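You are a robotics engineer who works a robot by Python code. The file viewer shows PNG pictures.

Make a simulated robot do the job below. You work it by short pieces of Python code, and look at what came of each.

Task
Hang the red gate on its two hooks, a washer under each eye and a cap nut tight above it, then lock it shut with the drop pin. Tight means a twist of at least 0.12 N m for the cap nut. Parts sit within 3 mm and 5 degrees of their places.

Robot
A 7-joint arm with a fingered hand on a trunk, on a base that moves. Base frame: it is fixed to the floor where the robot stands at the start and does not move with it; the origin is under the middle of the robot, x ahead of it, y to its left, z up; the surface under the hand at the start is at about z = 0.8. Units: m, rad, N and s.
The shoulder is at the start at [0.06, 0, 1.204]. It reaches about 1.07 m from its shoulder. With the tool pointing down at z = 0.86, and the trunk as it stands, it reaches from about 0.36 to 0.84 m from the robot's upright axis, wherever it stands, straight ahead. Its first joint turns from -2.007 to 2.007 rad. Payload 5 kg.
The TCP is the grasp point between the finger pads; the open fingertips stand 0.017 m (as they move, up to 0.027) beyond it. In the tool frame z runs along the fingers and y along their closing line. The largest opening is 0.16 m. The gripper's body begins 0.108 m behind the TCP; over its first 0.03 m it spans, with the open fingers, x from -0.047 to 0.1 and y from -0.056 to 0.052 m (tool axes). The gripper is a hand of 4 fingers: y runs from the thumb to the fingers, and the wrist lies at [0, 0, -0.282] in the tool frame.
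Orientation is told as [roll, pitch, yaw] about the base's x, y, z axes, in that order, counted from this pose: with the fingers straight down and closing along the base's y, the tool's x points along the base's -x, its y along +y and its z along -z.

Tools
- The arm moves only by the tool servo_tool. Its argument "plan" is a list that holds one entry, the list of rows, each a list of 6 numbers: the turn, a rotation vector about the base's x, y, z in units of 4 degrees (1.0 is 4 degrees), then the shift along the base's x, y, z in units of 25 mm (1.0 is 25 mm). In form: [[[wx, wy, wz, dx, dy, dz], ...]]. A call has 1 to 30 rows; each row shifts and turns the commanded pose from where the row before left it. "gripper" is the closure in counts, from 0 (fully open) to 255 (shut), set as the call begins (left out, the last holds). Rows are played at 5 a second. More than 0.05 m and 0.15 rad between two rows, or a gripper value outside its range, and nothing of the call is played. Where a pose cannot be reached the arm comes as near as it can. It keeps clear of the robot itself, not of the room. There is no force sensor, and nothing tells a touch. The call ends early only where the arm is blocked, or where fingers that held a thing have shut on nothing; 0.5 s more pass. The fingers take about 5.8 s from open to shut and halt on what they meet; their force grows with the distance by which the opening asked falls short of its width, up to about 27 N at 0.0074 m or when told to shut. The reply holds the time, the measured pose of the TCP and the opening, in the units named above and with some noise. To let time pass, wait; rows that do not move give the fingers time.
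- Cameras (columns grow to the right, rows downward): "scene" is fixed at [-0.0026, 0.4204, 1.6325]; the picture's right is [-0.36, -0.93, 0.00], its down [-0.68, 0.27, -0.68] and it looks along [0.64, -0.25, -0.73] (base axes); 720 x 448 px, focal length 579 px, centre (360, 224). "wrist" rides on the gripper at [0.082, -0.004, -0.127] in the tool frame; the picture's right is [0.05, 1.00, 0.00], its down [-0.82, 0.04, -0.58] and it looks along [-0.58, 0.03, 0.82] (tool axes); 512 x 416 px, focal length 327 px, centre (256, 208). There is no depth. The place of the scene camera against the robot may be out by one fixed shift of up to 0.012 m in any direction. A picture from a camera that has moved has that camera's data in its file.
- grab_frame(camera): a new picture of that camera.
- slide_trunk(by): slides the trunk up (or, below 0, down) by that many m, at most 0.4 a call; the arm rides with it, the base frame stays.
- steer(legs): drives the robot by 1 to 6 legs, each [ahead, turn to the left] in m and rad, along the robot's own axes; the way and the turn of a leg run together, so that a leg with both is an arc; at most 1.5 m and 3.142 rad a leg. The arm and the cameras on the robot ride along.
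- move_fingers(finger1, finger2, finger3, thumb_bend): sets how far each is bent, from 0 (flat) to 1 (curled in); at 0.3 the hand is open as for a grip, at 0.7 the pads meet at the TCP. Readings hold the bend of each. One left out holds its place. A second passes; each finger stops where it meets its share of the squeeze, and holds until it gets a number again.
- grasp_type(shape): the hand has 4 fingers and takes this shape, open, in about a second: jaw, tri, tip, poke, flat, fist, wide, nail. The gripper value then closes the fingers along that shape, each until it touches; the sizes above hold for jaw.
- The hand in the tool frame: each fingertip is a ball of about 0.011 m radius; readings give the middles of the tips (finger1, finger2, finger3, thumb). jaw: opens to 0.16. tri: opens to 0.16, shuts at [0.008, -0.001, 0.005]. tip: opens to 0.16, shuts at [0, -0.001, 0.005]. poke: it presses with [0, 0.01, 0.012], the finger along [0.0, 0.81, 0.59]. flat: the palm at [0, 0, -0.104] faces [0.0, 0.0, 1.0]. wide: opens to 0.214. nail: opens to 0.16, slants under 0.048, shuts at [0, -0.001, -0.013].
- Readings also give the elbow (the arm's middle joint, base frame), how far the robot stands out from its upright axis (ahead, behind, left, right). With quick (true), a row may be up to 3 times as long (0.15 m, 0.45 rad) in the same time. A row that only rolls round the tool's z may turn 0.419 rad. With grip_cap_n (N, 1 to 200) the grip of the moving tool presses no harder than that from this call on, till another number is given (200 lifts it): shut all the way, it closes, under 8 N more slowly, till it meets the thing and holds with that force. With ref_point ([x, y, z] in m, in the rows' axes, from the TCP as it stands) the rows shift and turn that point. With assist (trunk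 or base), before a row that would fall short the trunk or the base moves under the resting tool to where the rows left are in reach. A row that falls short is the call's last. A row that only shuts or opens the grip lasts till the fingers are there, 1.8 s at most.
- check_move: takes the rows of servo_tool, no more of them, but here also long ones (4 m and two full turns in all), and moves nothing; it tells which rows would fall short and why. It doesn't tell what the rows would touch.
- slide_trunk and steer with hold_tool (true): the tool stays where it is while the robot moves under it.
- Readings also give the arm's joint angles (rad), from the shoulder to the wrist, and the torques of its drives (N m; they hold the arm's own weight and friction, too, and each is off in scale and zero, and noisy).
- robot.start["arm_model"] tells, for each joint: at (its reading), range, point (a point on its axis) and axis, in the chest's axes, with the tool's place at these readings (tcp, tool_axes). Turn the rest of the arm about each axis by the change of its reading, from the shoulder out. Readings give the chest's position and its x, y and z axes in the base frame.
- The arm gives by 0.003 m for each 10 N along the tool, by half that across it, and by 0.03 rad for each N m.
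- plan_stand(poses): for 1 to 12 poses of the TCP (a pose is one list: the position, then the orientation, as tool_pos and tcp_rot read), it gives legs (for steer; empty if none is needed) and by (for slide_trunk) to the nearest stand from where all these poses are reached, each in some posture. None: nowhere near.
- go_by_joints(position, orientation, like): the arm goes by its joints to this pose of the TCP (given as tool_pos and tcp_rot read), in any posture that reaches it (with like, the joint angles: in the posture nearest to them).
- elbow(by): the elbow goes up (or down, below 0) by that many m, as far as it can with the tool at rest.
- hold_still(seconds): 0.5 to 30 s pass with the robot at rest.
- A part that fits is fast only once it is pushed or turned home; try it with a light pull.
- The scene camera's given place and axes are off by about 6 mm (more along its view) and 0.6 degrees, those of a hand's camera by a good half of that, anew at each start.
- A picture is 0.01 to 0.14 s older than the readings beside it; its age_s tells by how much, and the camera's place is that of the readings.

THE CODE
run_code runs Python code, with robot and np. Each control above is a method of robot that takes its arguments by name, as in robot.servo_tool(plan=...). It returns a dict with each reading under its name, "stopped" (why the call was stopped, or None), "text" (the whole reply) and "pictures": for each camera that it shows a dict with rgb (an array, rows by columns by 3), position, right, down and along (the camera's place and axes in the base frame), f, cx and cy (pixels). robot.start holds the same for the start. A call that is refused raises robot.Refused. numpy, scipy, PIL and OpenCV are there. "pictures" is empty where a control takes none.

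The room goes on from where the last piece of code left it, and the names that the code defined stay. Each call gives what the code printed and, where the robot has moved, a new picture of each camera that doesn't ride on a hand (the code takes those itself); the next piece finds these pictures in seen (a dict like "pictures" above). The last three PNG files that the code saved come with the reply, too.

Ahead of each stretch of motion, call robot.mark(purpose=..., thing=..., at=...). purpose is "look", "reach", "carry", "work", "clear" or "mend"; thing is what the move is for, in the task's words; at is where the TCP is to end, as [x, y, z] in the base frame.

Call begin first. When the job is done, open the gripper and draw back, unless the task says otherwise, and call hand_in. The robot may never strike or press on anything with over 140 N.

Request:
begin()

```text
The code runs in /workdir/runs/start0.
t: 0.0
tool_pos: [0.494, 0.05, 1.2244]
tcp_rot: [0.0, 0.0, 0.001]
grip_width: 0.1601
shape: jaw
bend: [0.3, 0.3, 0.3, 0.3]
fingertips: [[0.0298, 0.0902, 0.0071], [-0.0001, 0.0897, 0.0069], [-0.0297, 0.0901, 0.007], [0.0006, -0.0916, 0.0038]]
joint angles: [0.143, 0.03, 0.265, 1.855, -0.442, 1.492, -1.881]
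joint torques: [-1.07, -14.15, -0.15, -12.11, 0.22, 0.06, 0.22]
elbow: [0.1107, 0.0037, 1.59]
trunk travel left (down, up): [-0.813, 0.177]
robot x, y, heading: [0.0012, -0.0016, 0.005]
stands out: [0.551, 0.302, 0.345, 0.345]
chest position: [-0.0009, 0.0004, 1.2038]
chest axes: [[1.0, 0.0, 0.0], [0.0, 1.0, -0.0001], [0.0, 0.0001, 1.0]]
at 0 s; pictures: scene
```

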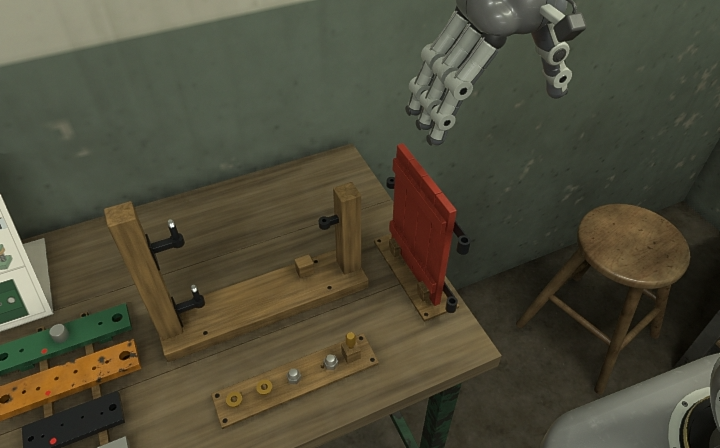

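```python
from PIL import Image
import numpy as np
print(robot.start.keys())
for k,v in robot.start.items():
    if k not in('pictures',): print(k, v)
r=robot.grab_frame(camera='scene'); S=r['pictures']['scene']
print({k:v for k,v in S.items() if k!='rgb'})
r=robot.grab_frame(camera='wrist'); W=r['pictures']['wrist']
print({k:v for k,v in W.items() if k!='rgb'})
Image.fromarray(S['rgb']).crop((80,120,520,448)).resize((1760,1312),Image.LANCZOS).save('s.png')
Image.fromarray(W['rgb']).resize((1024,832),Image.LANCZOS).save('w.png')
```

```text
dict_keys(['stopped', 'text', 't', 'tool_pos', 'tcp_rot', 'grip_width', 'shape', 'bend', 'fingertips', 'joint angles', 'joint torques', 'elbow', 'trunk travel left (down, up)', 'robot x, y, heading', 'stands out', 'chest position', 'chest axes', 'pictures', 'arm_model'])
stopped None
text t: 0.0
tool_pos: [0.494, 0.05, 1.2244]
tcp_rot: [0.0, 0.0, 0.001]
grip_width: 0.1601
shape: jaw
bend: [0.3, 0.3, 0.3, 0.3]
fingertips: [[0.0298, 0.0902, 0.0071], [-0.0001, 0.0897, 0.0069], [-0.0297, 0.0901, 0.007], [0.0006, -0.0916, 0.0038]]
joint angles: [0.143, 0.03, 0.265, 1.855, -0.442, 1.492, -1.881]
joint torques: [-1.07, -14.15, -0.15, -12.11, 0.22, 0.06, 0.22]
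elbow: [0.1107, 0.0037, 1.59]
trunk travel left (down, up): [-0.813, 0.177]
robot x, y, heading: [0.0012, -0.0016, 0.005]
stands out: [0.551, 0.302, 0.345, 0.345]
chest position: [-0.0009, 0.0004, 1.2038]
chest axes: [[1.0, 0.0, 0.0], [0.0, 1.0, -0.0001], [0.0, 0.0001, 1.0]]
t 0.0
tool_pos [0.494, 0.05, 1.2244]
tcp_rot [0.0, 0.0, 0.001]
grip_width 0.1601
shape jaw
bend [0.3, 0.3, 0.3, 0.3]
fingertips [[0.0298, 0.0902, 0.0071], [-0.0001, 0.0897, 0.0069], [-0.0297, 0.0901, 0.007], [0.0006, -0.0916, 0.0038]]
joint angles [0.143, 0.03, 0.265, 1.855, -0.442, 1.492, -1.881]
joint torques [-1.07, -14.15, -0.15, -12.11, 0.22, 0.06, 0.22]
elbow [0.1107, 0.0037, 1.59]
trunk travel left (down, up) [-0.813, 0.177]
robot x, y, heading [0.0012, -0.0016, 0.005]
stands out [0.551, 0.302, 0.345, 0.345]
chest position [-0.0009, 0.0004, 1.2038]
chest axes [[1.0, 0.0, 0.0], [0.0, 1.0, -0.0001], [0.0, 0.0001, 1.0]]
arm_model {'at': [0.14382, 0.03037, 0.26477, 1.85546, -0.44157, 1.49261, -1.88059], 'range': [[-1.95477, 1.95477], [-0.31416, 2.70526], [-2.56563, 2.56563], [0.03491, 2.56563], [-2.86234, 2.86234], [-2.86234, 2.86234], [-3.00197, 3.00197]], 'point': [[0.06, -0.0001, -0.0999], [0.06, -0.0001, 0.0001], [0.0634, -0.0006, 0.1161], [0.1108, 0.003, 0.3856], [0.2417, 0.0188, 0.3844], [0.494, 0.0501, 0.3019], [0.494, 0.0501, 0.2319]], 'axis': [[0.0, 0.0001, -1.0], [0.1434, 0.9897, 0.0001], [0.03, -0.0044, 0.9995], [-0.1204, 0.9927, 0.008], [0.9439, 0.117, -0.3087], [0.2641, 0.8247, -0.5002], [0.0, 0.0, -1.0]], 'slides': [False, False, False, False, False, False, False], 'tcp': [0.494, 0.0501, 0.0201], 'tool_axes': [[-1.0, 0.0001, 0.0], [0.0001, 1.0, 0.0], [0.0, 0.0, -1.0]]}
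{'position': array([-0.0026,  0.4204,  1.6325]), 'right': array([-0.3623, -0.9321,  0.    ]), 'down': array([-0.6821,  0.2651, -0.6815]), 'along': array([ 0.6352, -0.2469, -0.7318]), 'f': 578.6, 'cx': 360.0, 'cy': 224.0, 'age_s': 0.032}
{'position': array([0.4129, 0.0453, 1.3528]), 'right': array([-0.0505,  0.9988, -0.0011]), 'down': array([0.8151, 0.0417, 0.5778]), 'along': array([ 0.5772,  0.0283, -0.8161]), 'f': 326.9, 'cx': 256.0, 'cy': 208.0, 'age_s': 0.03}
at 0 s; pictures: s.png, w.png
```

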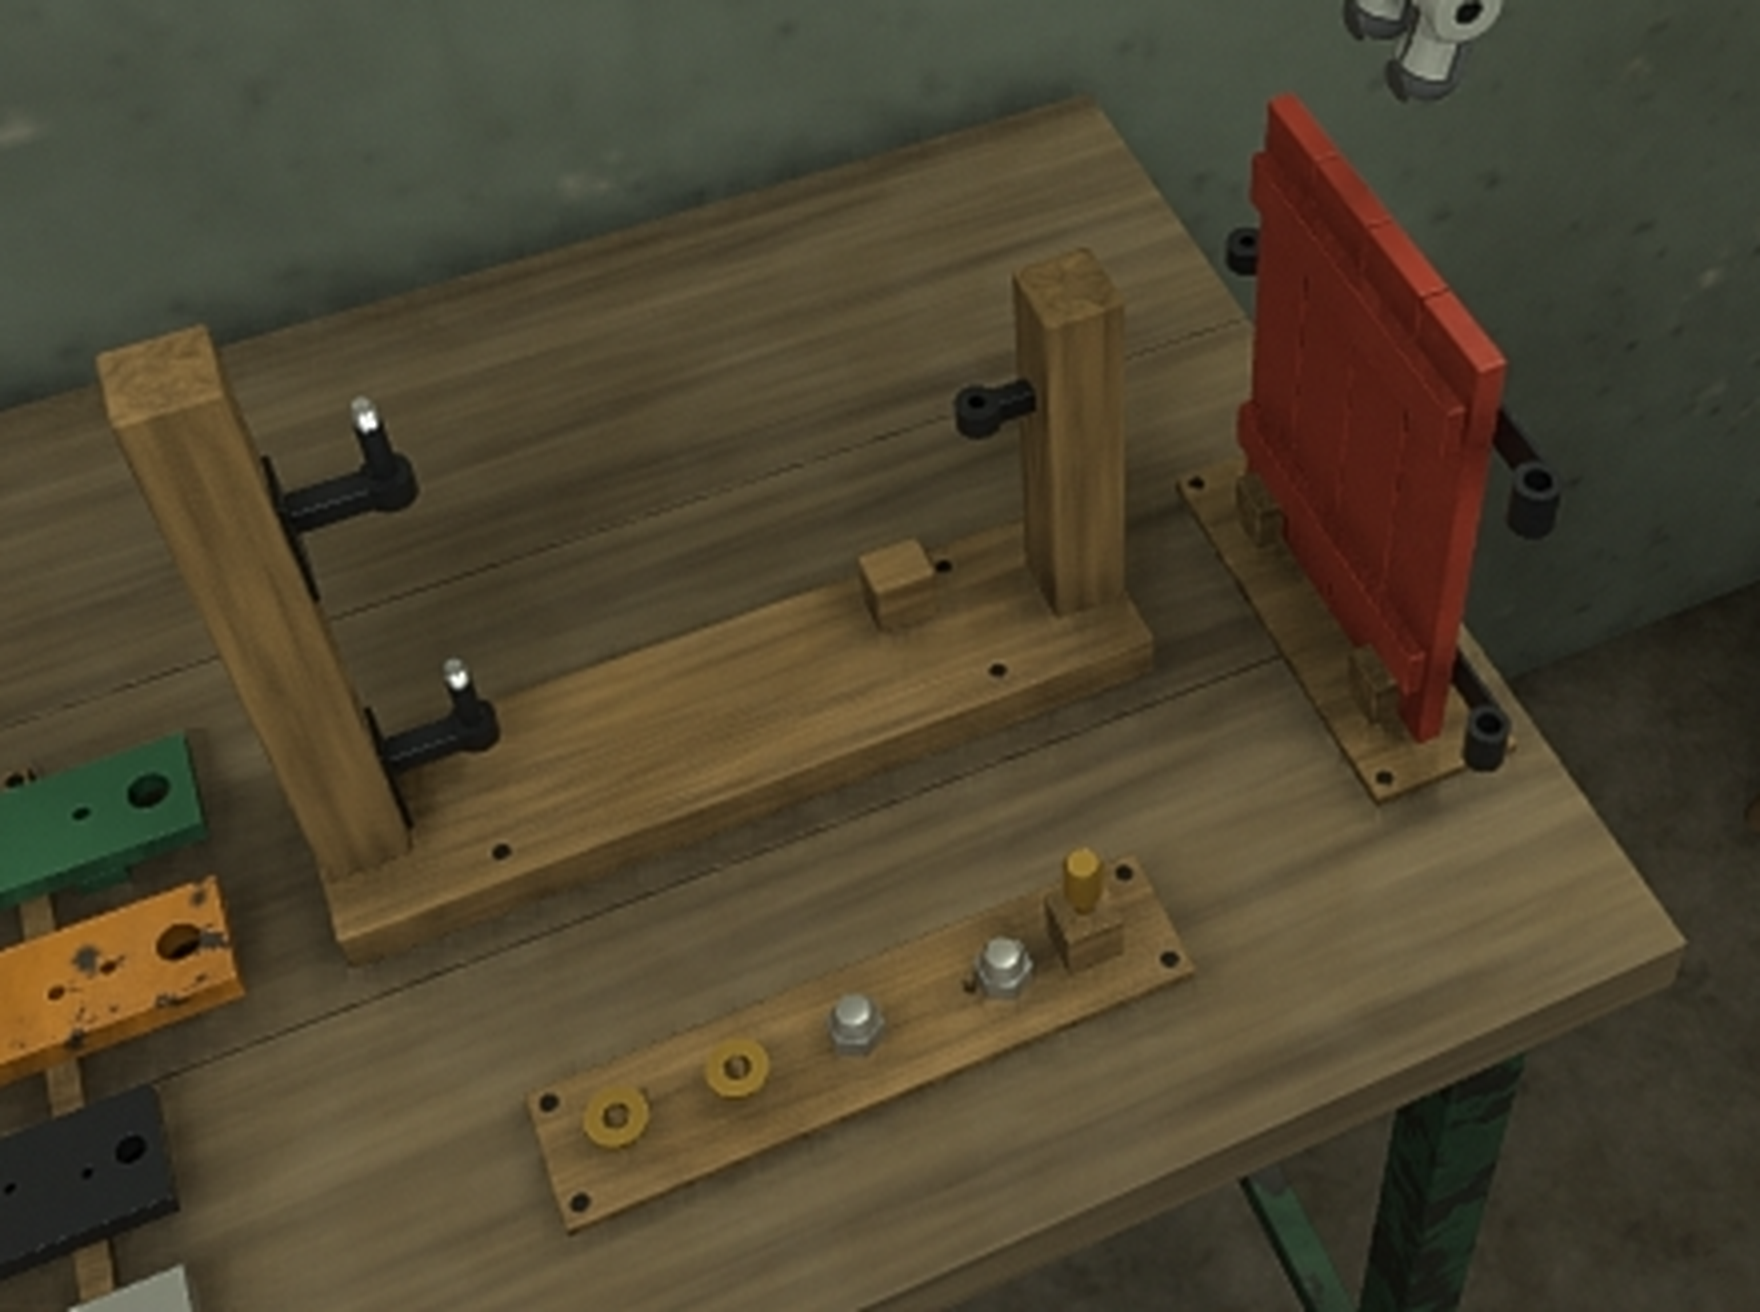

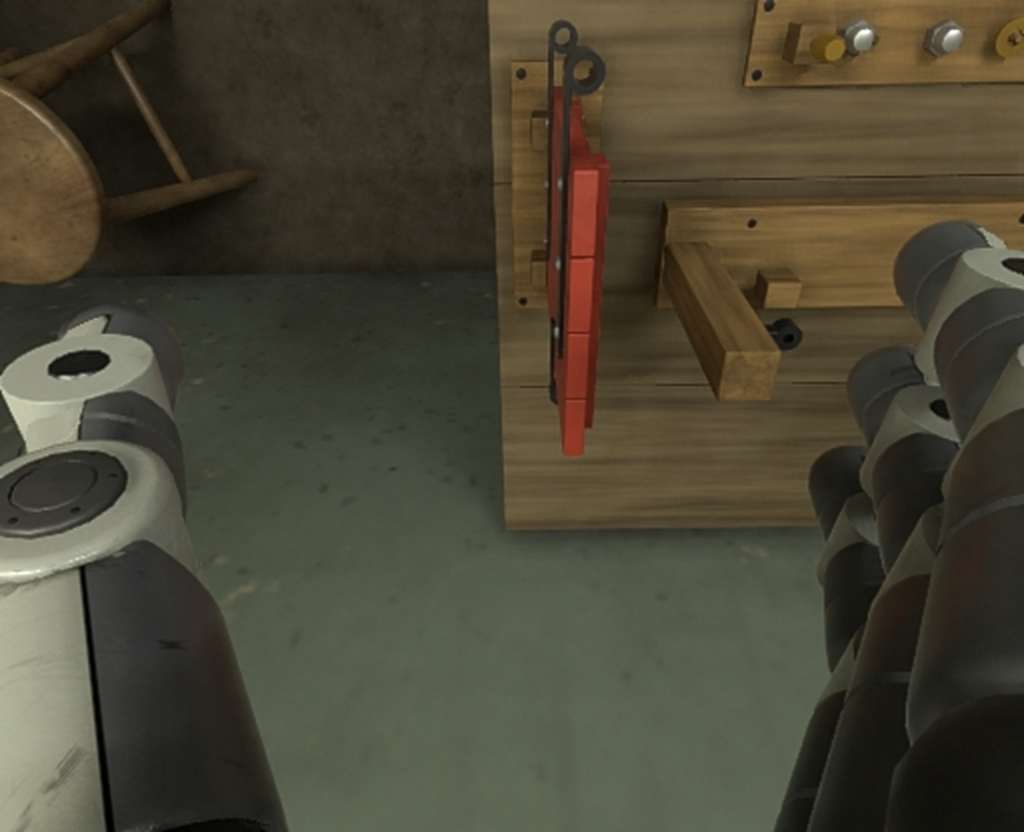

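```python
import cv2, pickle
from scipy.spatial.transform import Rotation as Rot
from PIL import ImageDraw
def grab(cam,n=6):
    ps=[robot.grab_frame(camera=cam) for i in range(n)]
    P=dict(ps[-1]['pictures'][cam])
    P['rgb']=np.mean([p['pictures'][cam]['rgb'].astype(float) for p in ps],0)
    for k in('position','right','down','along'):
        P[k]=np.mean([p['pictures'][cam][k] for p in ps],0)
    P['keys']=list(ps[-1].keys())
    for k in ('tool_pos','tcp_rot','fingertips'):
        if k in ps[-1]: P[k]=np.mean([p[k] for p in ps],0)
    return P
def crop(P,box,sc,name,pts=(),grid=10,gamma=1.0):
    a=P['rgb'] if isinstance(P,dict) else P
    a=(255*(np.clip(a,0,255)/255.)**gamma).astype(np.uint8)
    x0,y0,x1,y1=box
    im=Image.fromarray(a).crop(box).resize(((x1-x0)*sc,(y1-y0)*sc),Image.BICUBIC)
    d=ImageDraw.Draw(im)
    if grid:
        for x in range((x0//grid+1)*grid,x1,grid):
            d.line([((x-x0)*sc,0),((x-x0)*sc,7)],fill=(255,255,0)); d.text(((x-x0)*sc+2,7),str(x),fill=(255,255,0))
        for y in range((y0//grid+1)*grid,y1,grid):
            d.line([(0,(y-y0)*sc),(7,(y-y0)*sc)],fill=(255,255,0)); d.text((8,(y-y0)*sc-4),str(y),fill=(255,255,0))
    for p in pts:
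        x,y=(p[0]-x0)*sc,(p[1]-y0)*sc
        d.ellipse([x-1.2,y-1.2,x+1.2,y+1.2],fill=(0,255,255))
    if name: im.save(name)
    return im
def ray(P,u,v):
    d=P['along']+P['right']*(u-P['cx'])/P['f']+P['down']*(v-P['cy'])/P['f']
    return np.array(P['position']),d/np.linalg.norm(d)
def proj(P,X):
    d=np.array(X)-P['position']; z=d@P['along']
    return np.stack([P['cx']+P['f']*(d@P['right'])/z,P['cy']+P['f']*(d@P['down'])/z],-1)
def onz(P,u,v,z):
    o,d=ray(P,u,v); return o+d*(z-o[2])/d[2]
def tri(obs):
    A=np.zeros((3,3));b=np.zeros(3)
    for P,u,v in obs:
        o,d=ray(P,u,v);M=np.eye(3)-np.outer(d,d);A+=M;b+=M@o
    X=np.linalg.solve(A,b)
    return X,[np.round(proj(P,X)-[u,v],1) for P,u,v in obs]
np.set_printoptions(precision=4,suppress=True,linewidth=160)
S0=grab('scene',10); W0=grab('wrist',10)
print(W0['keys'])
for i in range(4):
    p=robot.grab_frame(camera='wrist'); print(p['text'],p['pictures']['wrist']['position'],p['pictures']['wrist']['along'])
crop(S0,(290,130,490,330),7,'a.png',gamma=0.7)
crop(S0,(95,190,395,435),5,'b.png',gamma=0.7)
crop(W0,(236,0,512,276),5,'c.png',gamma=0.7)
```

```text
['stopped', 'text', 'taken', 'pictures']
taken [0.4129 0.0453 1.3528] [ 0.5772  0.0283 -0.8161]
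taken [0.4129 0.0453 1.3528] [ 0.5772  0.0283 -0.8161]
taken [0.4129 0.0453 1.3528] [ 0.5772  0.0283 -0.8161]
taken [0.4129 0.0453 1.3528] [ 0.5772  0.0283 -0.8161]
at 0 s; pictures: a.png, b.png, c.png
```

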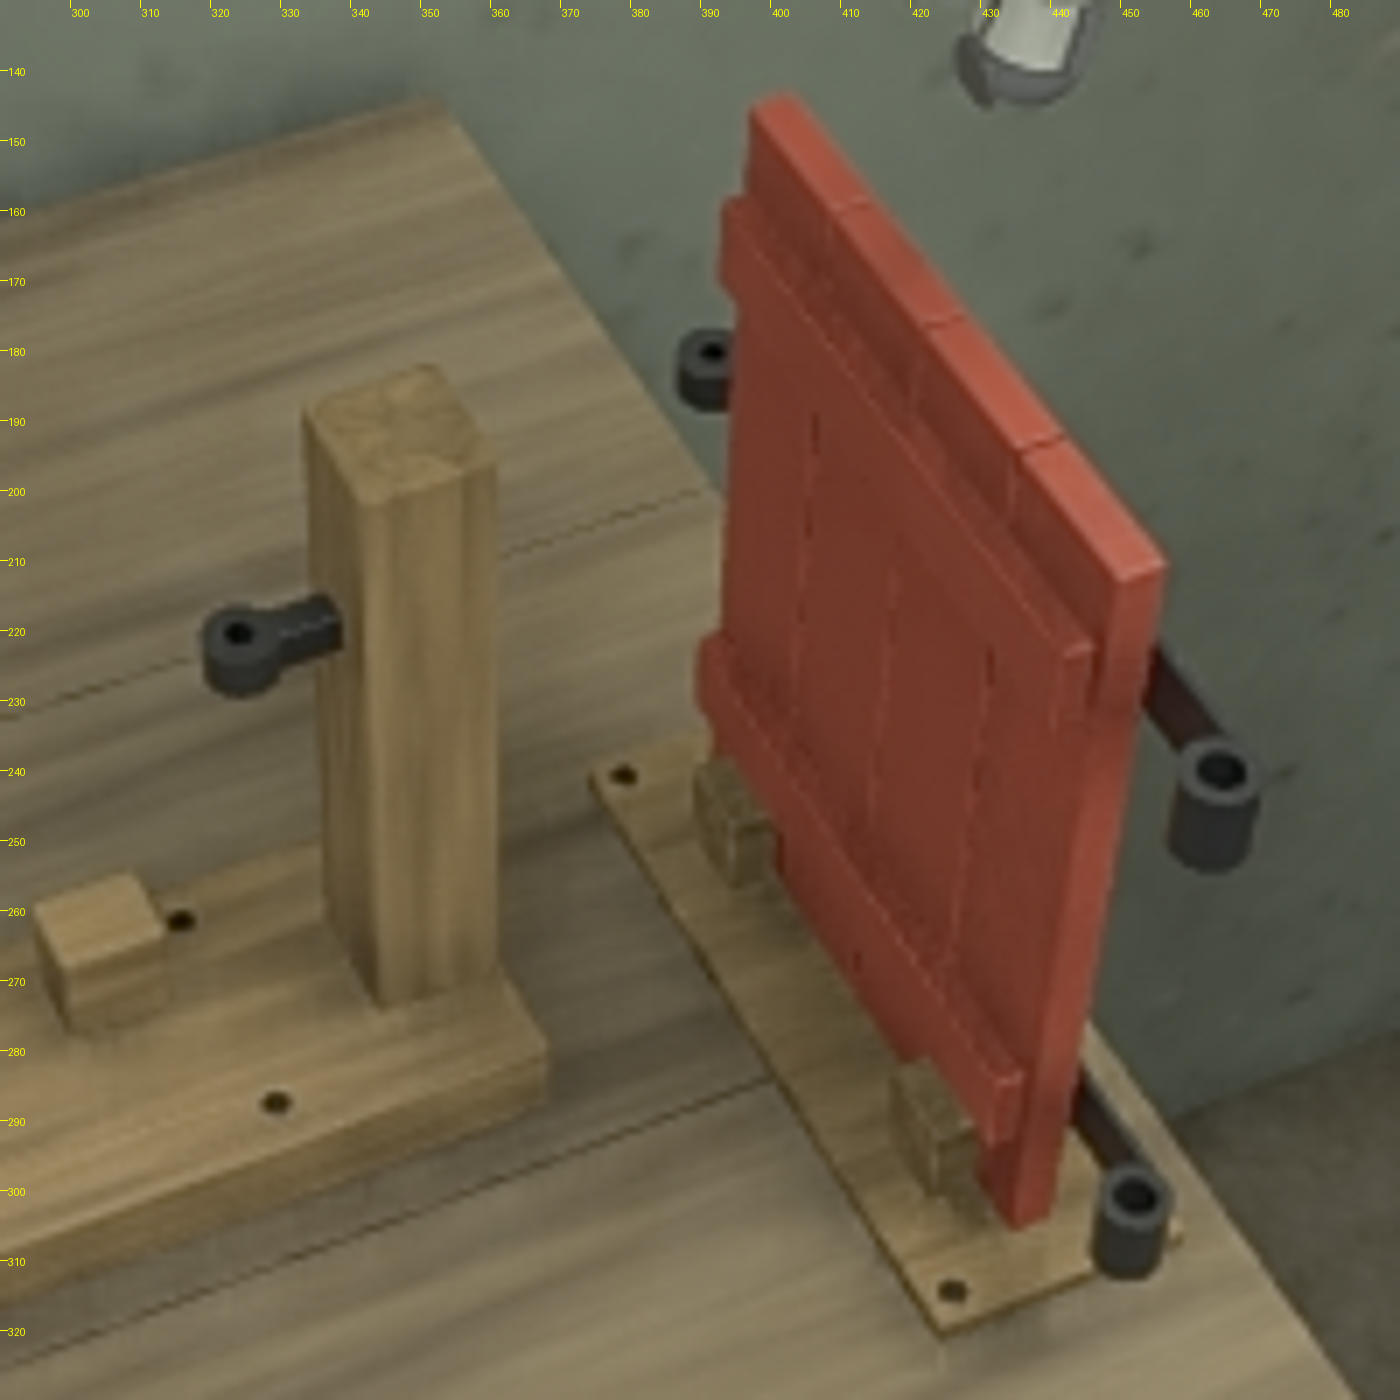

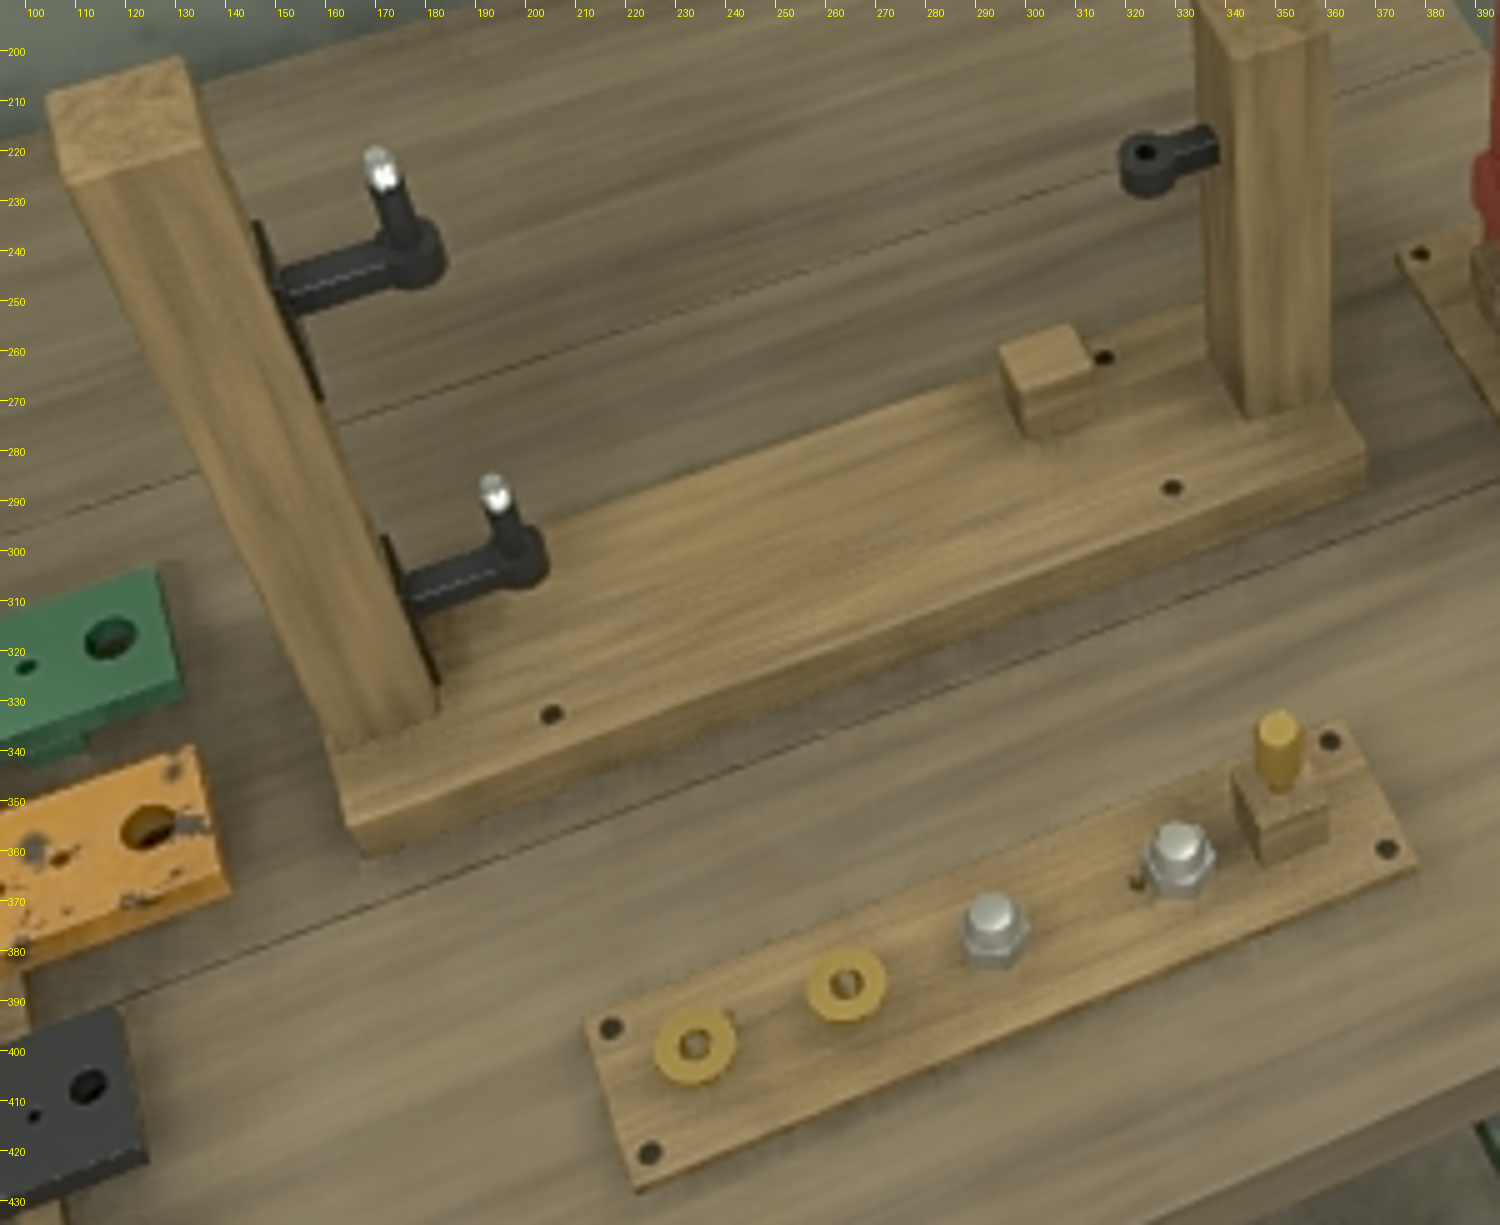

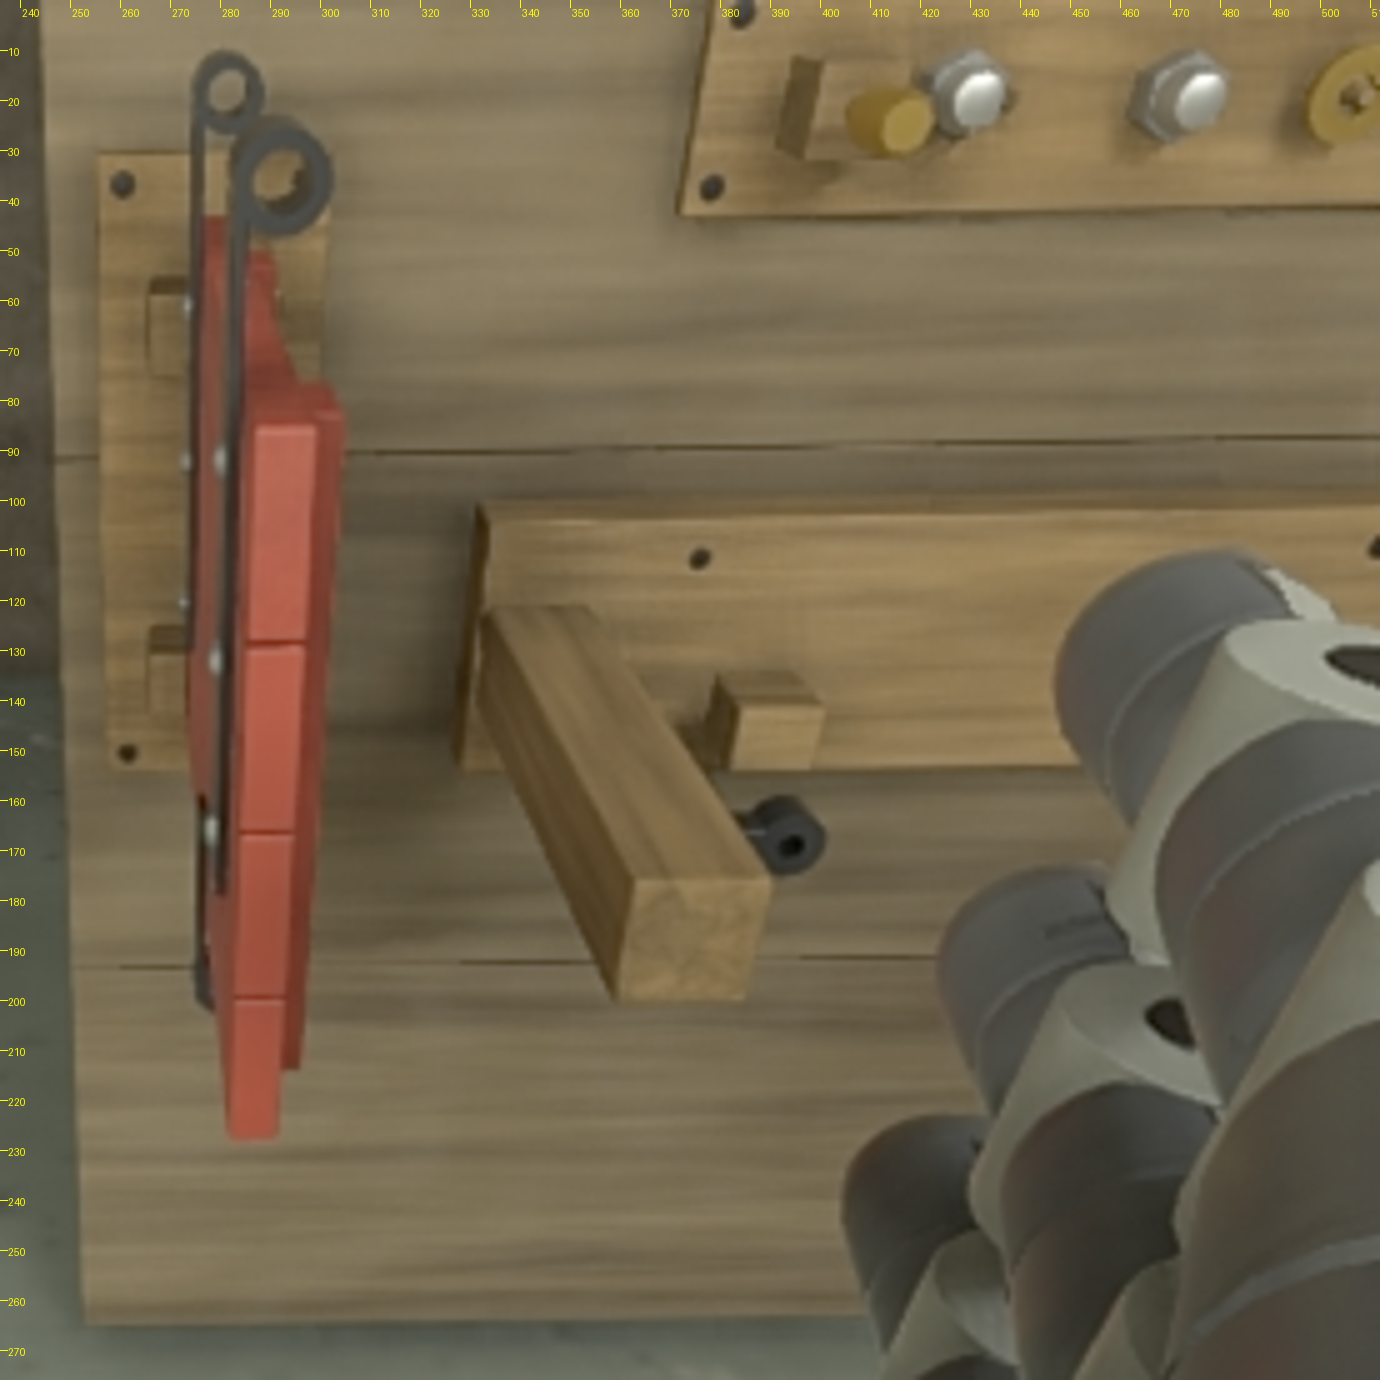

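```python
A=lambda x,y:(290+x/7,130+y/7); B=lambda x,y:(95+x/5,190+y/5); C=lambda x,y:(236+x/5,y/5)
M0={'bs_nr':(B(1172,488),C(700,558)),'bs_nl':(B(552,714),C(1379,546)),'tr_fr':(B(1329,741),C(712,187)),'tr_nr':(B(1386,849),C(741,13)),
'p_fl':(A(302,406),C(745,1000)),'p_fr':(A(432,364),C(615,1000)),'p_nr':(A(497,459),C(635,879)),'p_nl':(A(367,503),C(773,877)),
'keep':(A(238,634),C(792,845)),'g_fl':(A(750,103),C(279,1138)),'g_fr':(A(795,90),C(228,1138)),'g_nr':(A(1167,563),C(255,426)),'g_nl':(A(1117,581),C(317,426)),
'eyeU':(A(1220,771),C(284,183)),'eyeL':(A(1134,1195),C(229,95)),'pin':(B(1278,729),C(906,122)),'nutR':(B(1181,841),C(980,97)),'nutL':(B(991,911),C(1200,95)),'w2':(B(846,984),C(1360,95)),
'tab_fr':(A(438,98),C(84,1326)),'stop_nl':(A(68,968),C(822,706)),'stop_fr':(A(133,873),C(725,769))}
for k,(s,w) in M0.items():
    print(k,*tri([(S0,*s),(W0,*w)]))
```

```text
bs_nr [0.5836 0.2512 0.8189] [array([-0.7, -0.7]), array([-0.4, -0.9])]
bs_nl [0.5672 0.47   0.8231] [array([-0.6, -0.7]), array([-0.3, -0.8])]
tr_fr [0.478  0.2327 0.8009] [array([-0.3, -0.2]), array([-0.1, -0.4])]
tr_nr [0.434  0.2297 0.8   ] [array([-0.1, -0.1]), array([ 0. , -0.1])]
p_fl [0.6348 0.2201 1.0041] [array([-1.2, -1.7]), array([-0.8, -2.4])]
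p_fr [0.6375 0.1876 1.0032] [array([-1. , -1.5]), array([-0.7, -2.1])]
p_nr [0.6033 0.1848 1.0023] [array([-0.9, -1.2]), array([-0.6, -1.8])]
p_nl [0.5996 0.2172 1.0041] [array([-1.1, -1.4]), array([-0.7, -2.1])]
keep [0.616  0.2438 0.9556] [array([-1. , -1.2]), array([-0.6, -1.7])]
g_fl [0.6595 0.1005 1.0374] [array([-1.1, -1.7]), array([-0.7, -2.5])]
g_fr [0.6613 0.0882 1.0361] [array([-1. , -1.6]), array([-0.7, -2.4])]
g_nr [0.4945 0.0778 1.0316] [array([-0.8, -0.5]), array([-0.8, -1.2])]
g_nl [0.494  0.0896 1.0312] [array([-0.8, -0.5]), array([-0.8, -1.3])]
eyeU [0.4568 0.0815 1.0072] [array([-0.5, -0.2]), array([-0.5, -0.7])]
eyeL [0.4568 0.081  0.8573] [array([-0., -0.]), array([ 0., -0.])]
pin [0.4532 0.2594 0.8607] [array([-0.3, -0.2]), array([-0.1, -0.4])]
nutR [0.4489 0.2944 0.8226] [array([-0.5, -0.4]), array([-0.2, -0.7])]
nutL [0.446  0.3566 0.823 ] [array([-0., -0.]), array([ 0.1, -0. ])]
w2 [0.4432 0.4051 0.8164] [array([-0.6, -0.5]), array([-0.2, -0.8])]
tab_fr [0.9661 0.0642 0.7973] [array([-0.9, -1.9]), array([-0.4, -1.9])]
stop_nl [0.6198 0.2919 0.8498] [array([-0.9, -1. ]), array([-0.5, -1.2])]
stop_fr [0.6447 0.2671 0.8477] [array([-0.8, -1. ]), array([-0.5, -1.2])]
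at 0 s; pictures: none, as the robot has not moved
```

```python
crop(S0,(395,0,605,155),7,'a.png',gamma=0.8)
crop(S0,(215,325,385,415),9,'b.png',gamma=0.8)
crop(S0,(135,210,225,335),11,'c.png',gamma=0.6)
def onx(P,u,v,x):
    o,d=ray(P,u,v); return o+d*(x-o[0])/d[0]
for n,p in dict(tipU=B(377,153),tipL=B(492,481),colU=B(409,243),colL=B(518,548)).items():
    print(n,[onx(S0,*p,x) for x in (0.596,0.600)])
```

```text
tipU [array([0.596 , 0.4654, 1.0577]), array([0.6   , 0.4657, 1.0539])]
tipL [array([0.596 , 0.4653, 0.9091]), array([0.6   , 0.4656, 0.9043])]
colU [array([0.596 , 0.4653, 1.0206]), array([0.6   , 0.4656, 1.0165])]
colL [array([0.596 , 0.4646, 0.8732]), array([0.6   , 0.4649, 0.8682])]
at 0 s; pictures: a.png, b.png, c.png
```

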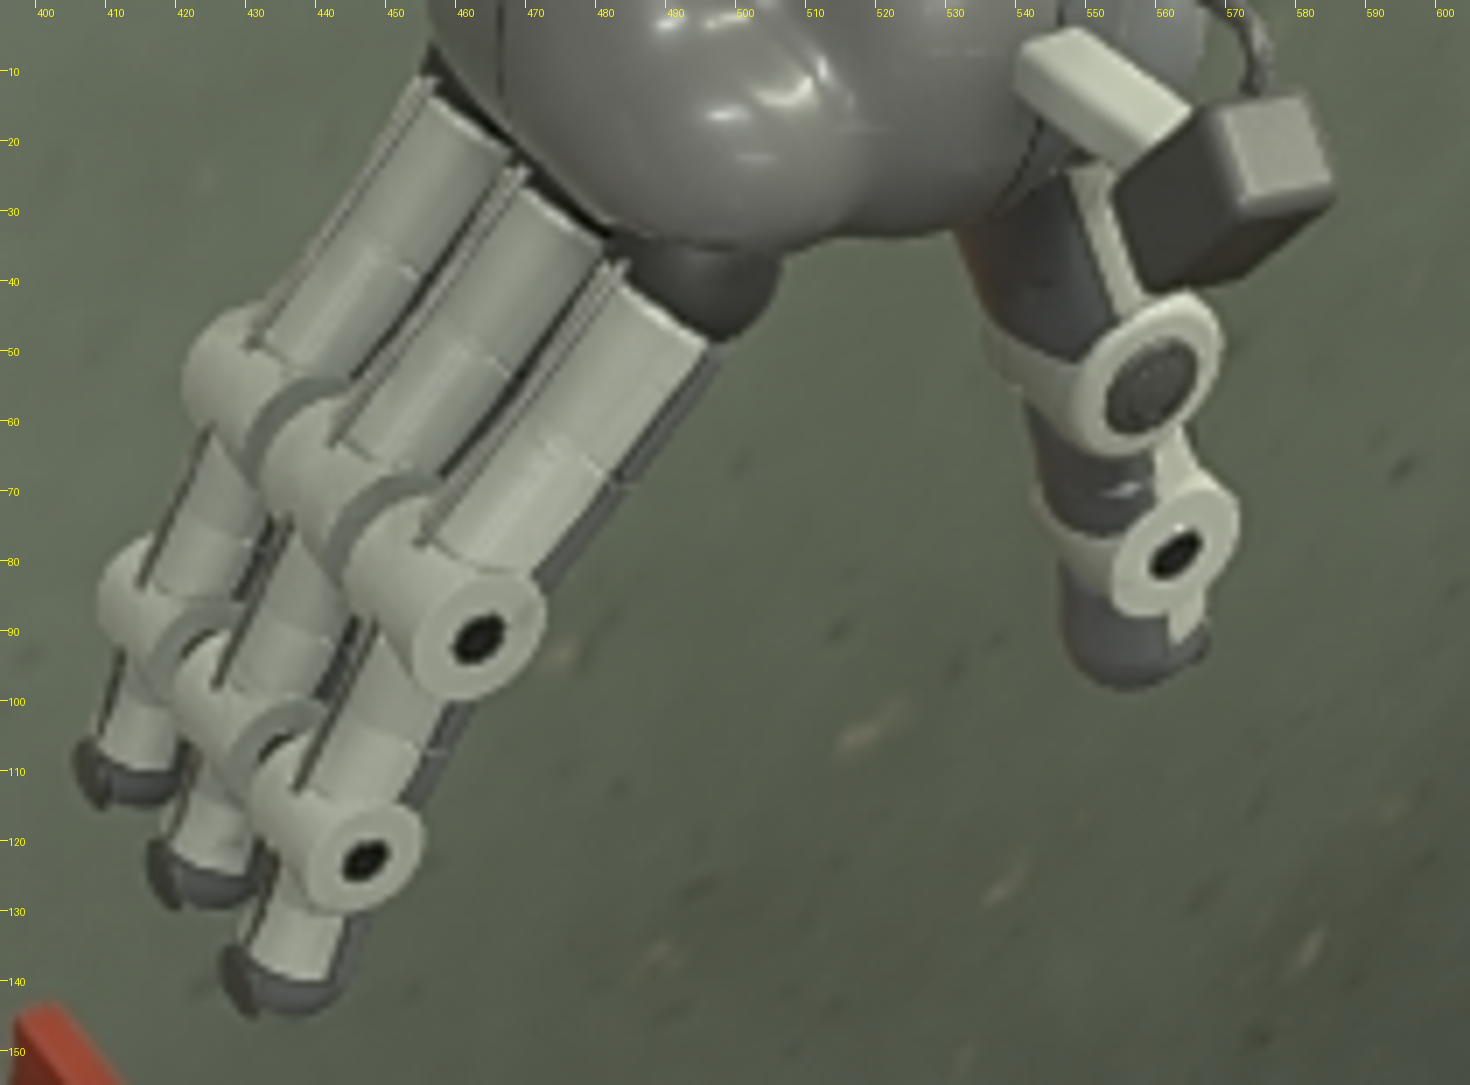

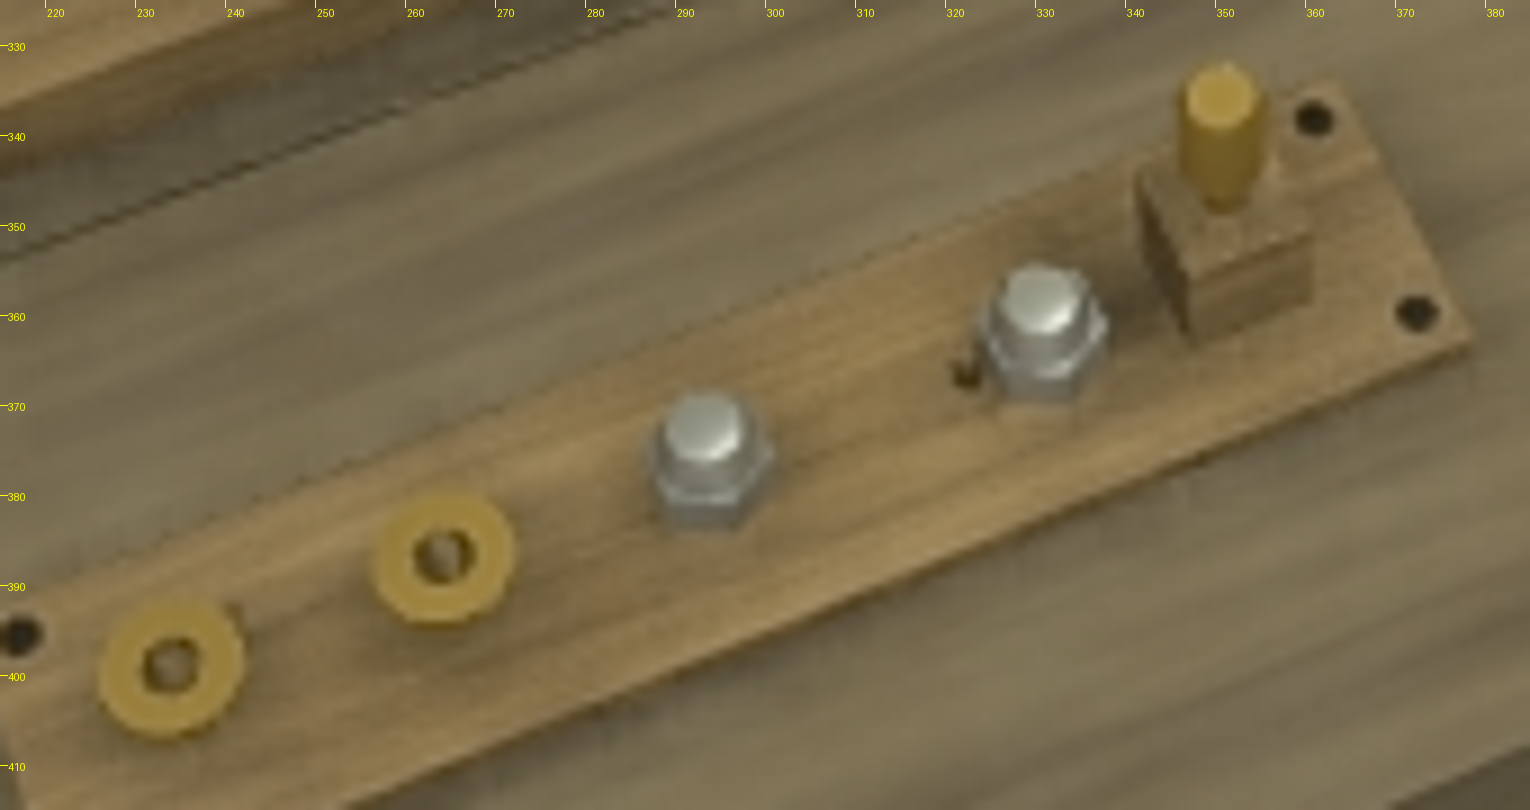

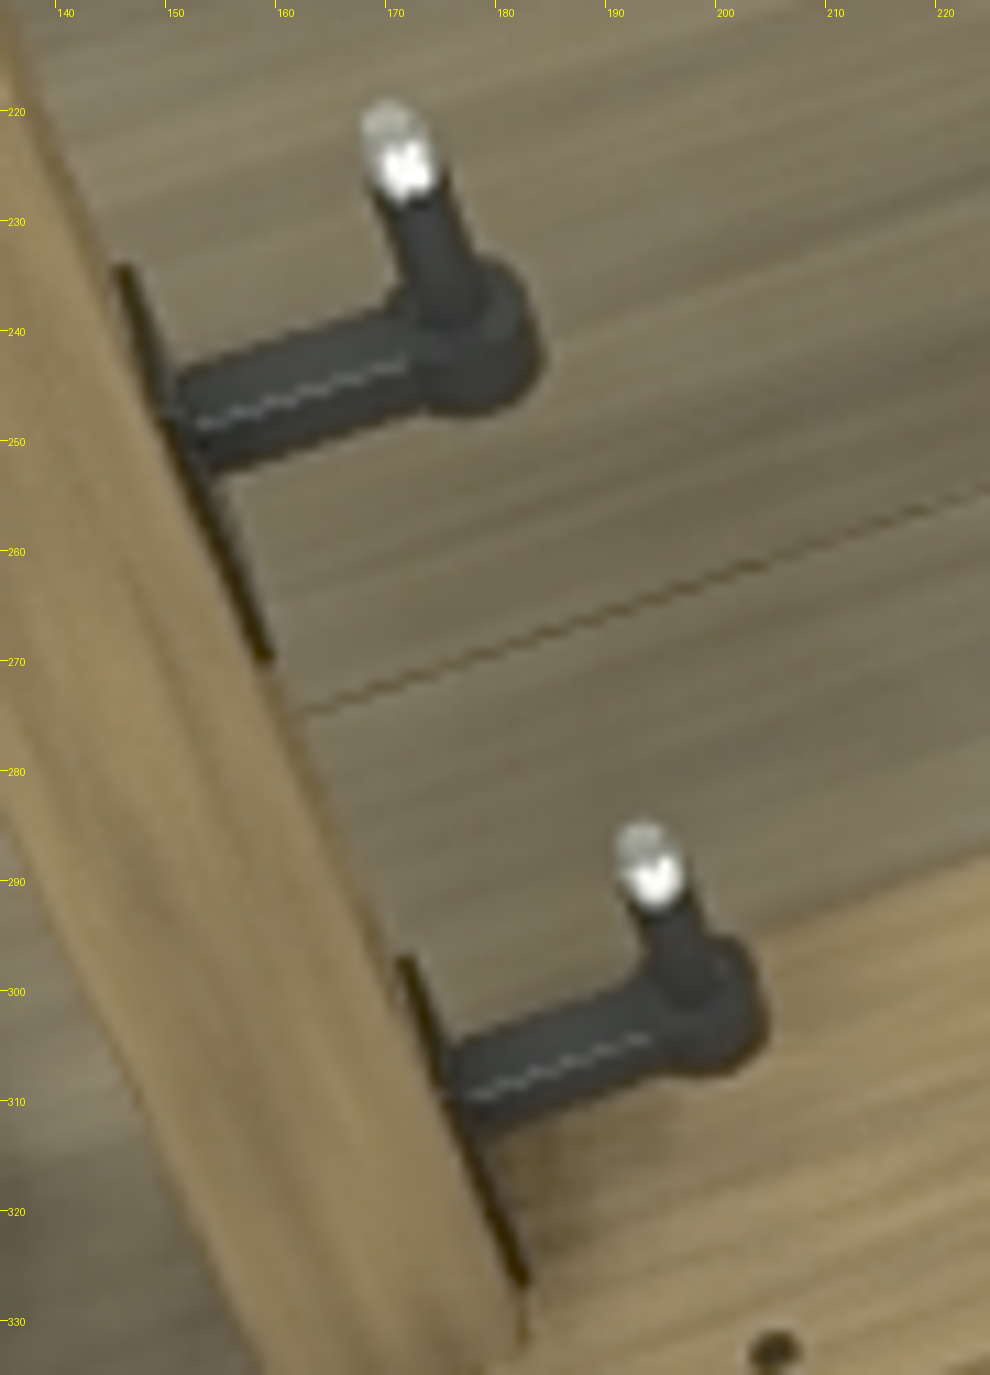

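```python
H=lambda x,y:(395+x/7,y/7)
T0=np.array([0.494,0.05,1.2244])
def totool(X): d=X-T0; return np.array([-d[0],d[1],-d[2]])
for n,p,x in [('f1 pip',H(480,640),0.451),('f1 dip',H(365,862),0.452),('f1 tip',H(290,962),0.464),('f1 mcp',H(715,272),0.464),('th pip',H(1150,385),0.479),('th dip',H(1178,556),0.481),('th tip',H(1130,622),0.494)]:
    print(n,totool(onx(S0,*p,x)))
for n,s,w in [('th pip',H(1150,385),(52/2,489/2)),('th dip',H(1178,556),(79/2,363/2)),('f1dip',H(365,862),(1027/2,266/2))]:
    X,e=tri([(S0,*s),(W0,*w)]); print(n,totool(X),e)
for n,p in dict(post_bl=B(332,757),post_br=B(440,716),base_nl=B(350,826),base_nr=B(1364,442)).items():
    print(n,onz(S0,*p,0.821))
for n,p in dict(post_tl=B(67,186),post_tr=B(208,146)).items():
    print(n,onx(S0,*p,0.577))
for n,p in dict(w1=B(695,1044),w2=B(846,984)).items():
    print(n,onz(S0,*p,0.816),onz(S0,*p,0.82))
for n,p in dict(tr_fl=B(611,1028),tr_nl=B(650,1154),tr_fr=B(1329,741),tr_nr=B(1386,849)).items():
    print(n,onz(S0,*p,0.803))
AM=robot.start['arm_model']
ax=np.array(AM['axis']);ax/=np.linalg.norm(ax,axis=1)[:,None];pt=np.array(AM['point']);q0=np.array(AM['at']);rng=np.array(AM['range'])
R0=np.diag([-1.,1,-1])
def fk(q,chest=np.array([0,0,1.204]),full=False):
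    R=np.eye(3);t=np.zeros(3);pts=[];axs=[]
    for i in range(7):
        pts.append(R@pt[i]+t+chest);axs.append(R@ax[i])
        Ri=Rot.from_rotvec(ax[i]*(q[i]-q0[i])).as_matrix()
        t=t+R@(pt[i]-Ri@pt[i]);R=R@Ri
    p=R@np.array(AM['tcp'])+t+chest
    return (p,R@R0,np.array(pts),np.array(axs)) if full else (p,R@R0)
def rpy2R(r): return Rot.from_euler('xyz',r).as_matrix()@R0
def R2rpy(R): return Rot.from_matrix(R@R0.T).as_euler('xyz')
print(fk(q0)); print(fk(np.zeros(7),full=True))
```

```text
f1 pip [ 0.043   0.0742 -0.0487]
f1 dip [ 0.042   0.0887 -0.0097]
f1 tip [0.03   0.0931 0.0182]
f1 mcp [ 0.03    0.0345 -0.0958]
th pip [ 0.015  -0.0676 -0.0466]
th dip [ 0.013  -0.0863 -0.0078]
th tip [-0.     -0.092   0.0154]
th pip [-0.0226 -0.1026 -0.0181] [array([0.5, 0. ]), array([1.4, 0.6])]
th dip [-0.0048 -0.104   0.0071] [array([ 0.6, -0. ]), array([1.6, 0.7])]
f1dip [ 0.0413  0.0907 -0.0128] [array([-1.6, -2.2]), array([-2.9, -7.7])]
post_bl [0.5767 0.5387 0.821 ]
post_br [0.5796 0.5037 0.821 ]
base_nl [0.5492 0.537  0.821 ]
base_nr [0.5747 0.1813 0.821 ]
post_tl [0.577  0.5379 1.0921]
post_tr [0.577  0.5026 1.0934]
w1 [0.4398 0.4519 0.816 ] [0.4376 0.4517 0.82  ]
w2 [0.4423 0.4045 0.816 ] [0.4401 0.4046 0.82  ]
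tr_fl [0.4613 0.4753 0.803 ]
tr_nl [0.4173 0.4727 0.803 ]
tr_fr [0.4762 0.2329 0.803 ]
tr_nr [0.4322 0.2303 0.803 ]
(array([0.494 , 0.0501, 1.2241]), array([[-1.,  0.,  0.],
       [ 0.,  1.,  0.],
       [ 0.,  0., -1.]]))
(array([ 0.0598, -0.0002,  2.2658]), array([[ 0.0003, -1.    , -0.0001],
       [ 1.    ,  0.0003, -0.    ],
       [ 0.    , -0.0001,  1.    ]]), array([[ 0.06  , -0.0001,  1.1041],
       [ 0.06  , -0.0001,  1.2041],
       [ 0.0599, -0.0001,  1.3202],
       [ 0.0995, -0.0001,  1.5909],
       [ 0.0599, -0.0002,  1.7167],
       [ 0.0598, -0.0002,  1.984 ],
       [ 0.0598, -0.0002,  2.054 ]]), array([[ 0.    ,  0.0001, -1.    ],
       [ 0.0001,  1.    ,  0.0001],
       [-0.0001, -0.0001,  1.    ],
       [ 0.0001,  1.    ,  0.0001],
       [-0.0001, -0.    ,  1.    ],
       [ 0.0001,  0.8659,  0.5002],
       [-0.0001, -0.    ,  1.    ]]))
at 0 s; pictures: none, as the robot has not moved
```

```python
from scipy.spatial.transform import Slerp
from scipy.interpolate import PchipInterpolator, CubicSpline
D=np.pi/180
def ori(yaw,tilt,roll=0): return Rot.from_euler('ZYX',[yaw*D,-tilt*D,roll*D]).as_matrix()@R0
def yt(R):
    e=Rot.from_matrix(R@R0.T).as_euler('ZYX')/D; return np.array([e[0],-e[1],e[2]])
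class St: pass
st=St(); st.p=np.array([0.494,0.05,1.224]); st.R=ori(0,0); st.last=robot.start; st.log=[]
def camR(P): return np.stack([P['right'],P['down'],P['along']],1)
CAMR=ori(0,0).T@camR(W0); CAMP=ori(0,0).T@(W0['position']-st.p)
print(CAMR,CAMP)
def vcam(p,R):
    M=R@CAMR; return dict(position=p+R@CAMP,right=M[:,0],down=M[:,1],along=M[:,2],f=326.9,cx=256.,cy=208.)
def rows_from(poses,p=None,R=None):
    p=st.p if p is None else p; R=st.R if R is None else R; rows=[]
    for p2,R2 in poses:
        w=Rot.from_matrix(R2@R.T).as_rotvec()
        rows.append([float(x) for x in np.r_[w/(4*D),(p2-p)/0.025]]);p,R=p2,R2
    return rows
def path(way,v=0.03,w=0.11,nmin=2,ease=True):
    # smooth path from the commanded pose through way=[(p,R),...]
    ps=np.array([st.p]+[np.array(a,float) for a,b in way]);Rs=Rot.from_matrix([st.R]+[b for a,b in way])
    dl=np.maximum(np.linalg.norm(np.diff(ps,axis=0),axis=1)/v,(Rs[1:]*Rs[:-1].inv()).magnitude()/w)+1e-6
    T=np.r_[0,np.cumsum(dl)];n=max(nmin,int(np.ceil(T[-1]+(1.5 if ease else 0))))
    sp=np.ones(n)
    if ease and n>=4: sp[0]=sp[-1]=0.4; sp[1]=sp[-2]=0.8
    s=np.minimum(np.cumsum(sp)/sp.sum()*T[-1],T[-1])
    f=PchipInterpolator(T,ps);sl=Slerp(T,Rs)
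    return [(f(x),sl(x).as_matrix()) for x in s]
def show(r):
    print('t',r['t'],'stopped',r['stopped'],'pos',r['tool_pos'],'err mm',np.round((np.array(r['tool_pos'])-st.p)*1000,1),'ytr',np.round(yt(rpy2R(r['tcp_rot'])),2),'w',r['grip_width'])
def play(poses,quiet=False,**kw):
    for i in range(0,len(poses),30):
        ch=poses[i:i+30]
        r=robot.servo_tool(plan=[rows_from(ch)],**kw)
        st.p,st.R=np.array(ch[-1][0]),ch[-1][1];st.last=r
        st.log.append((st.p.copy(),st.R.copy(),{k:v for k,v in r.items() if k!='pictures'}))
        if r['stopped']: print(r['text']);break
    if not quiet: show(r)
    return r
def chk(poses,p=None,R=None): return robot.check_move(plan=[rows_from(poses,p,R)])['text']
KP=dict(tipU=[0.6,0.4657,1.054],tipL=[0.6,0.4657,0.904],w1=[0.44,0.452,0.816],w2=[0.442,0.4045,0.816],nL=[0.446,0.3566,0.823],keep=[0.616,0.244,0.956],pin=[0.453,0.259,0.861])
cand=[(np.array([0.47,0.22,1.16]),ori(25,4)),(np.array([0.45,0.34,1.02]),ori(42,15)),(np.array([0.44,0.395,0.88]),ori(55,35))]
for p,R in cand:
    c=vcam(p,R);print({k:np.round(proj(c,v)).tolist() for k,v in KP.items()})
print(chk(cand+[(np.array([0.44,0.40,0.82]),ori(55,35)),(np.array([0.6,0.465,0.91]),ori(70,35))]+[(np.array([0.6,0.465,0.905]),ori(y,35)) for y in (90,110,120,130,140,150)]))
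```

```text
[[ 0.0505 -0.8151 -0.5772]
 [ 0.9988  0.0417  0.0283]
 [ 0.0011 -0.5778  0.8161]] [ 0.0811 -0.0047 -0.1288]
{'tipU': [392.0, 297.0], 'tipL': [361.0, 213.0], 'w1': [410.0, 95.0], 'w2': [384.0, 81.0], 'nL': [356.0, 68.0], 'keep': [219.0, 184.0], 'pin': [294.0, 43.0]}
{'tipU': [237.0, 374.0], 'tipL': [244.0, 232.0], 'w1': [344.0, 93.0], 'w2': [314.0, 63.0], 'nL': [277.0, 31.0], 'keep': [-1.0, 170.0], 'pin': [169.0, -48.0]}
{'tipU': [114.0, 493.0], 'tipL': [144.0, 279.0], 'w1': [306.0, 131.0], 'w2': [267.0, 91.0], 'nL': [203.0, 44.0], 'keep': [-511.0, 361.0], 'pin': [-211.0, -155.0]}
every row is in reach
fingertips at the last pose, as now bent (base frame): [[0.573, 0.377, 0.882], [0.552, 0.389, 0.9], [0.53, 0.402, 0.917], [0.644, 0.546, 0.902]]
at 0 s; pictures: scene
```

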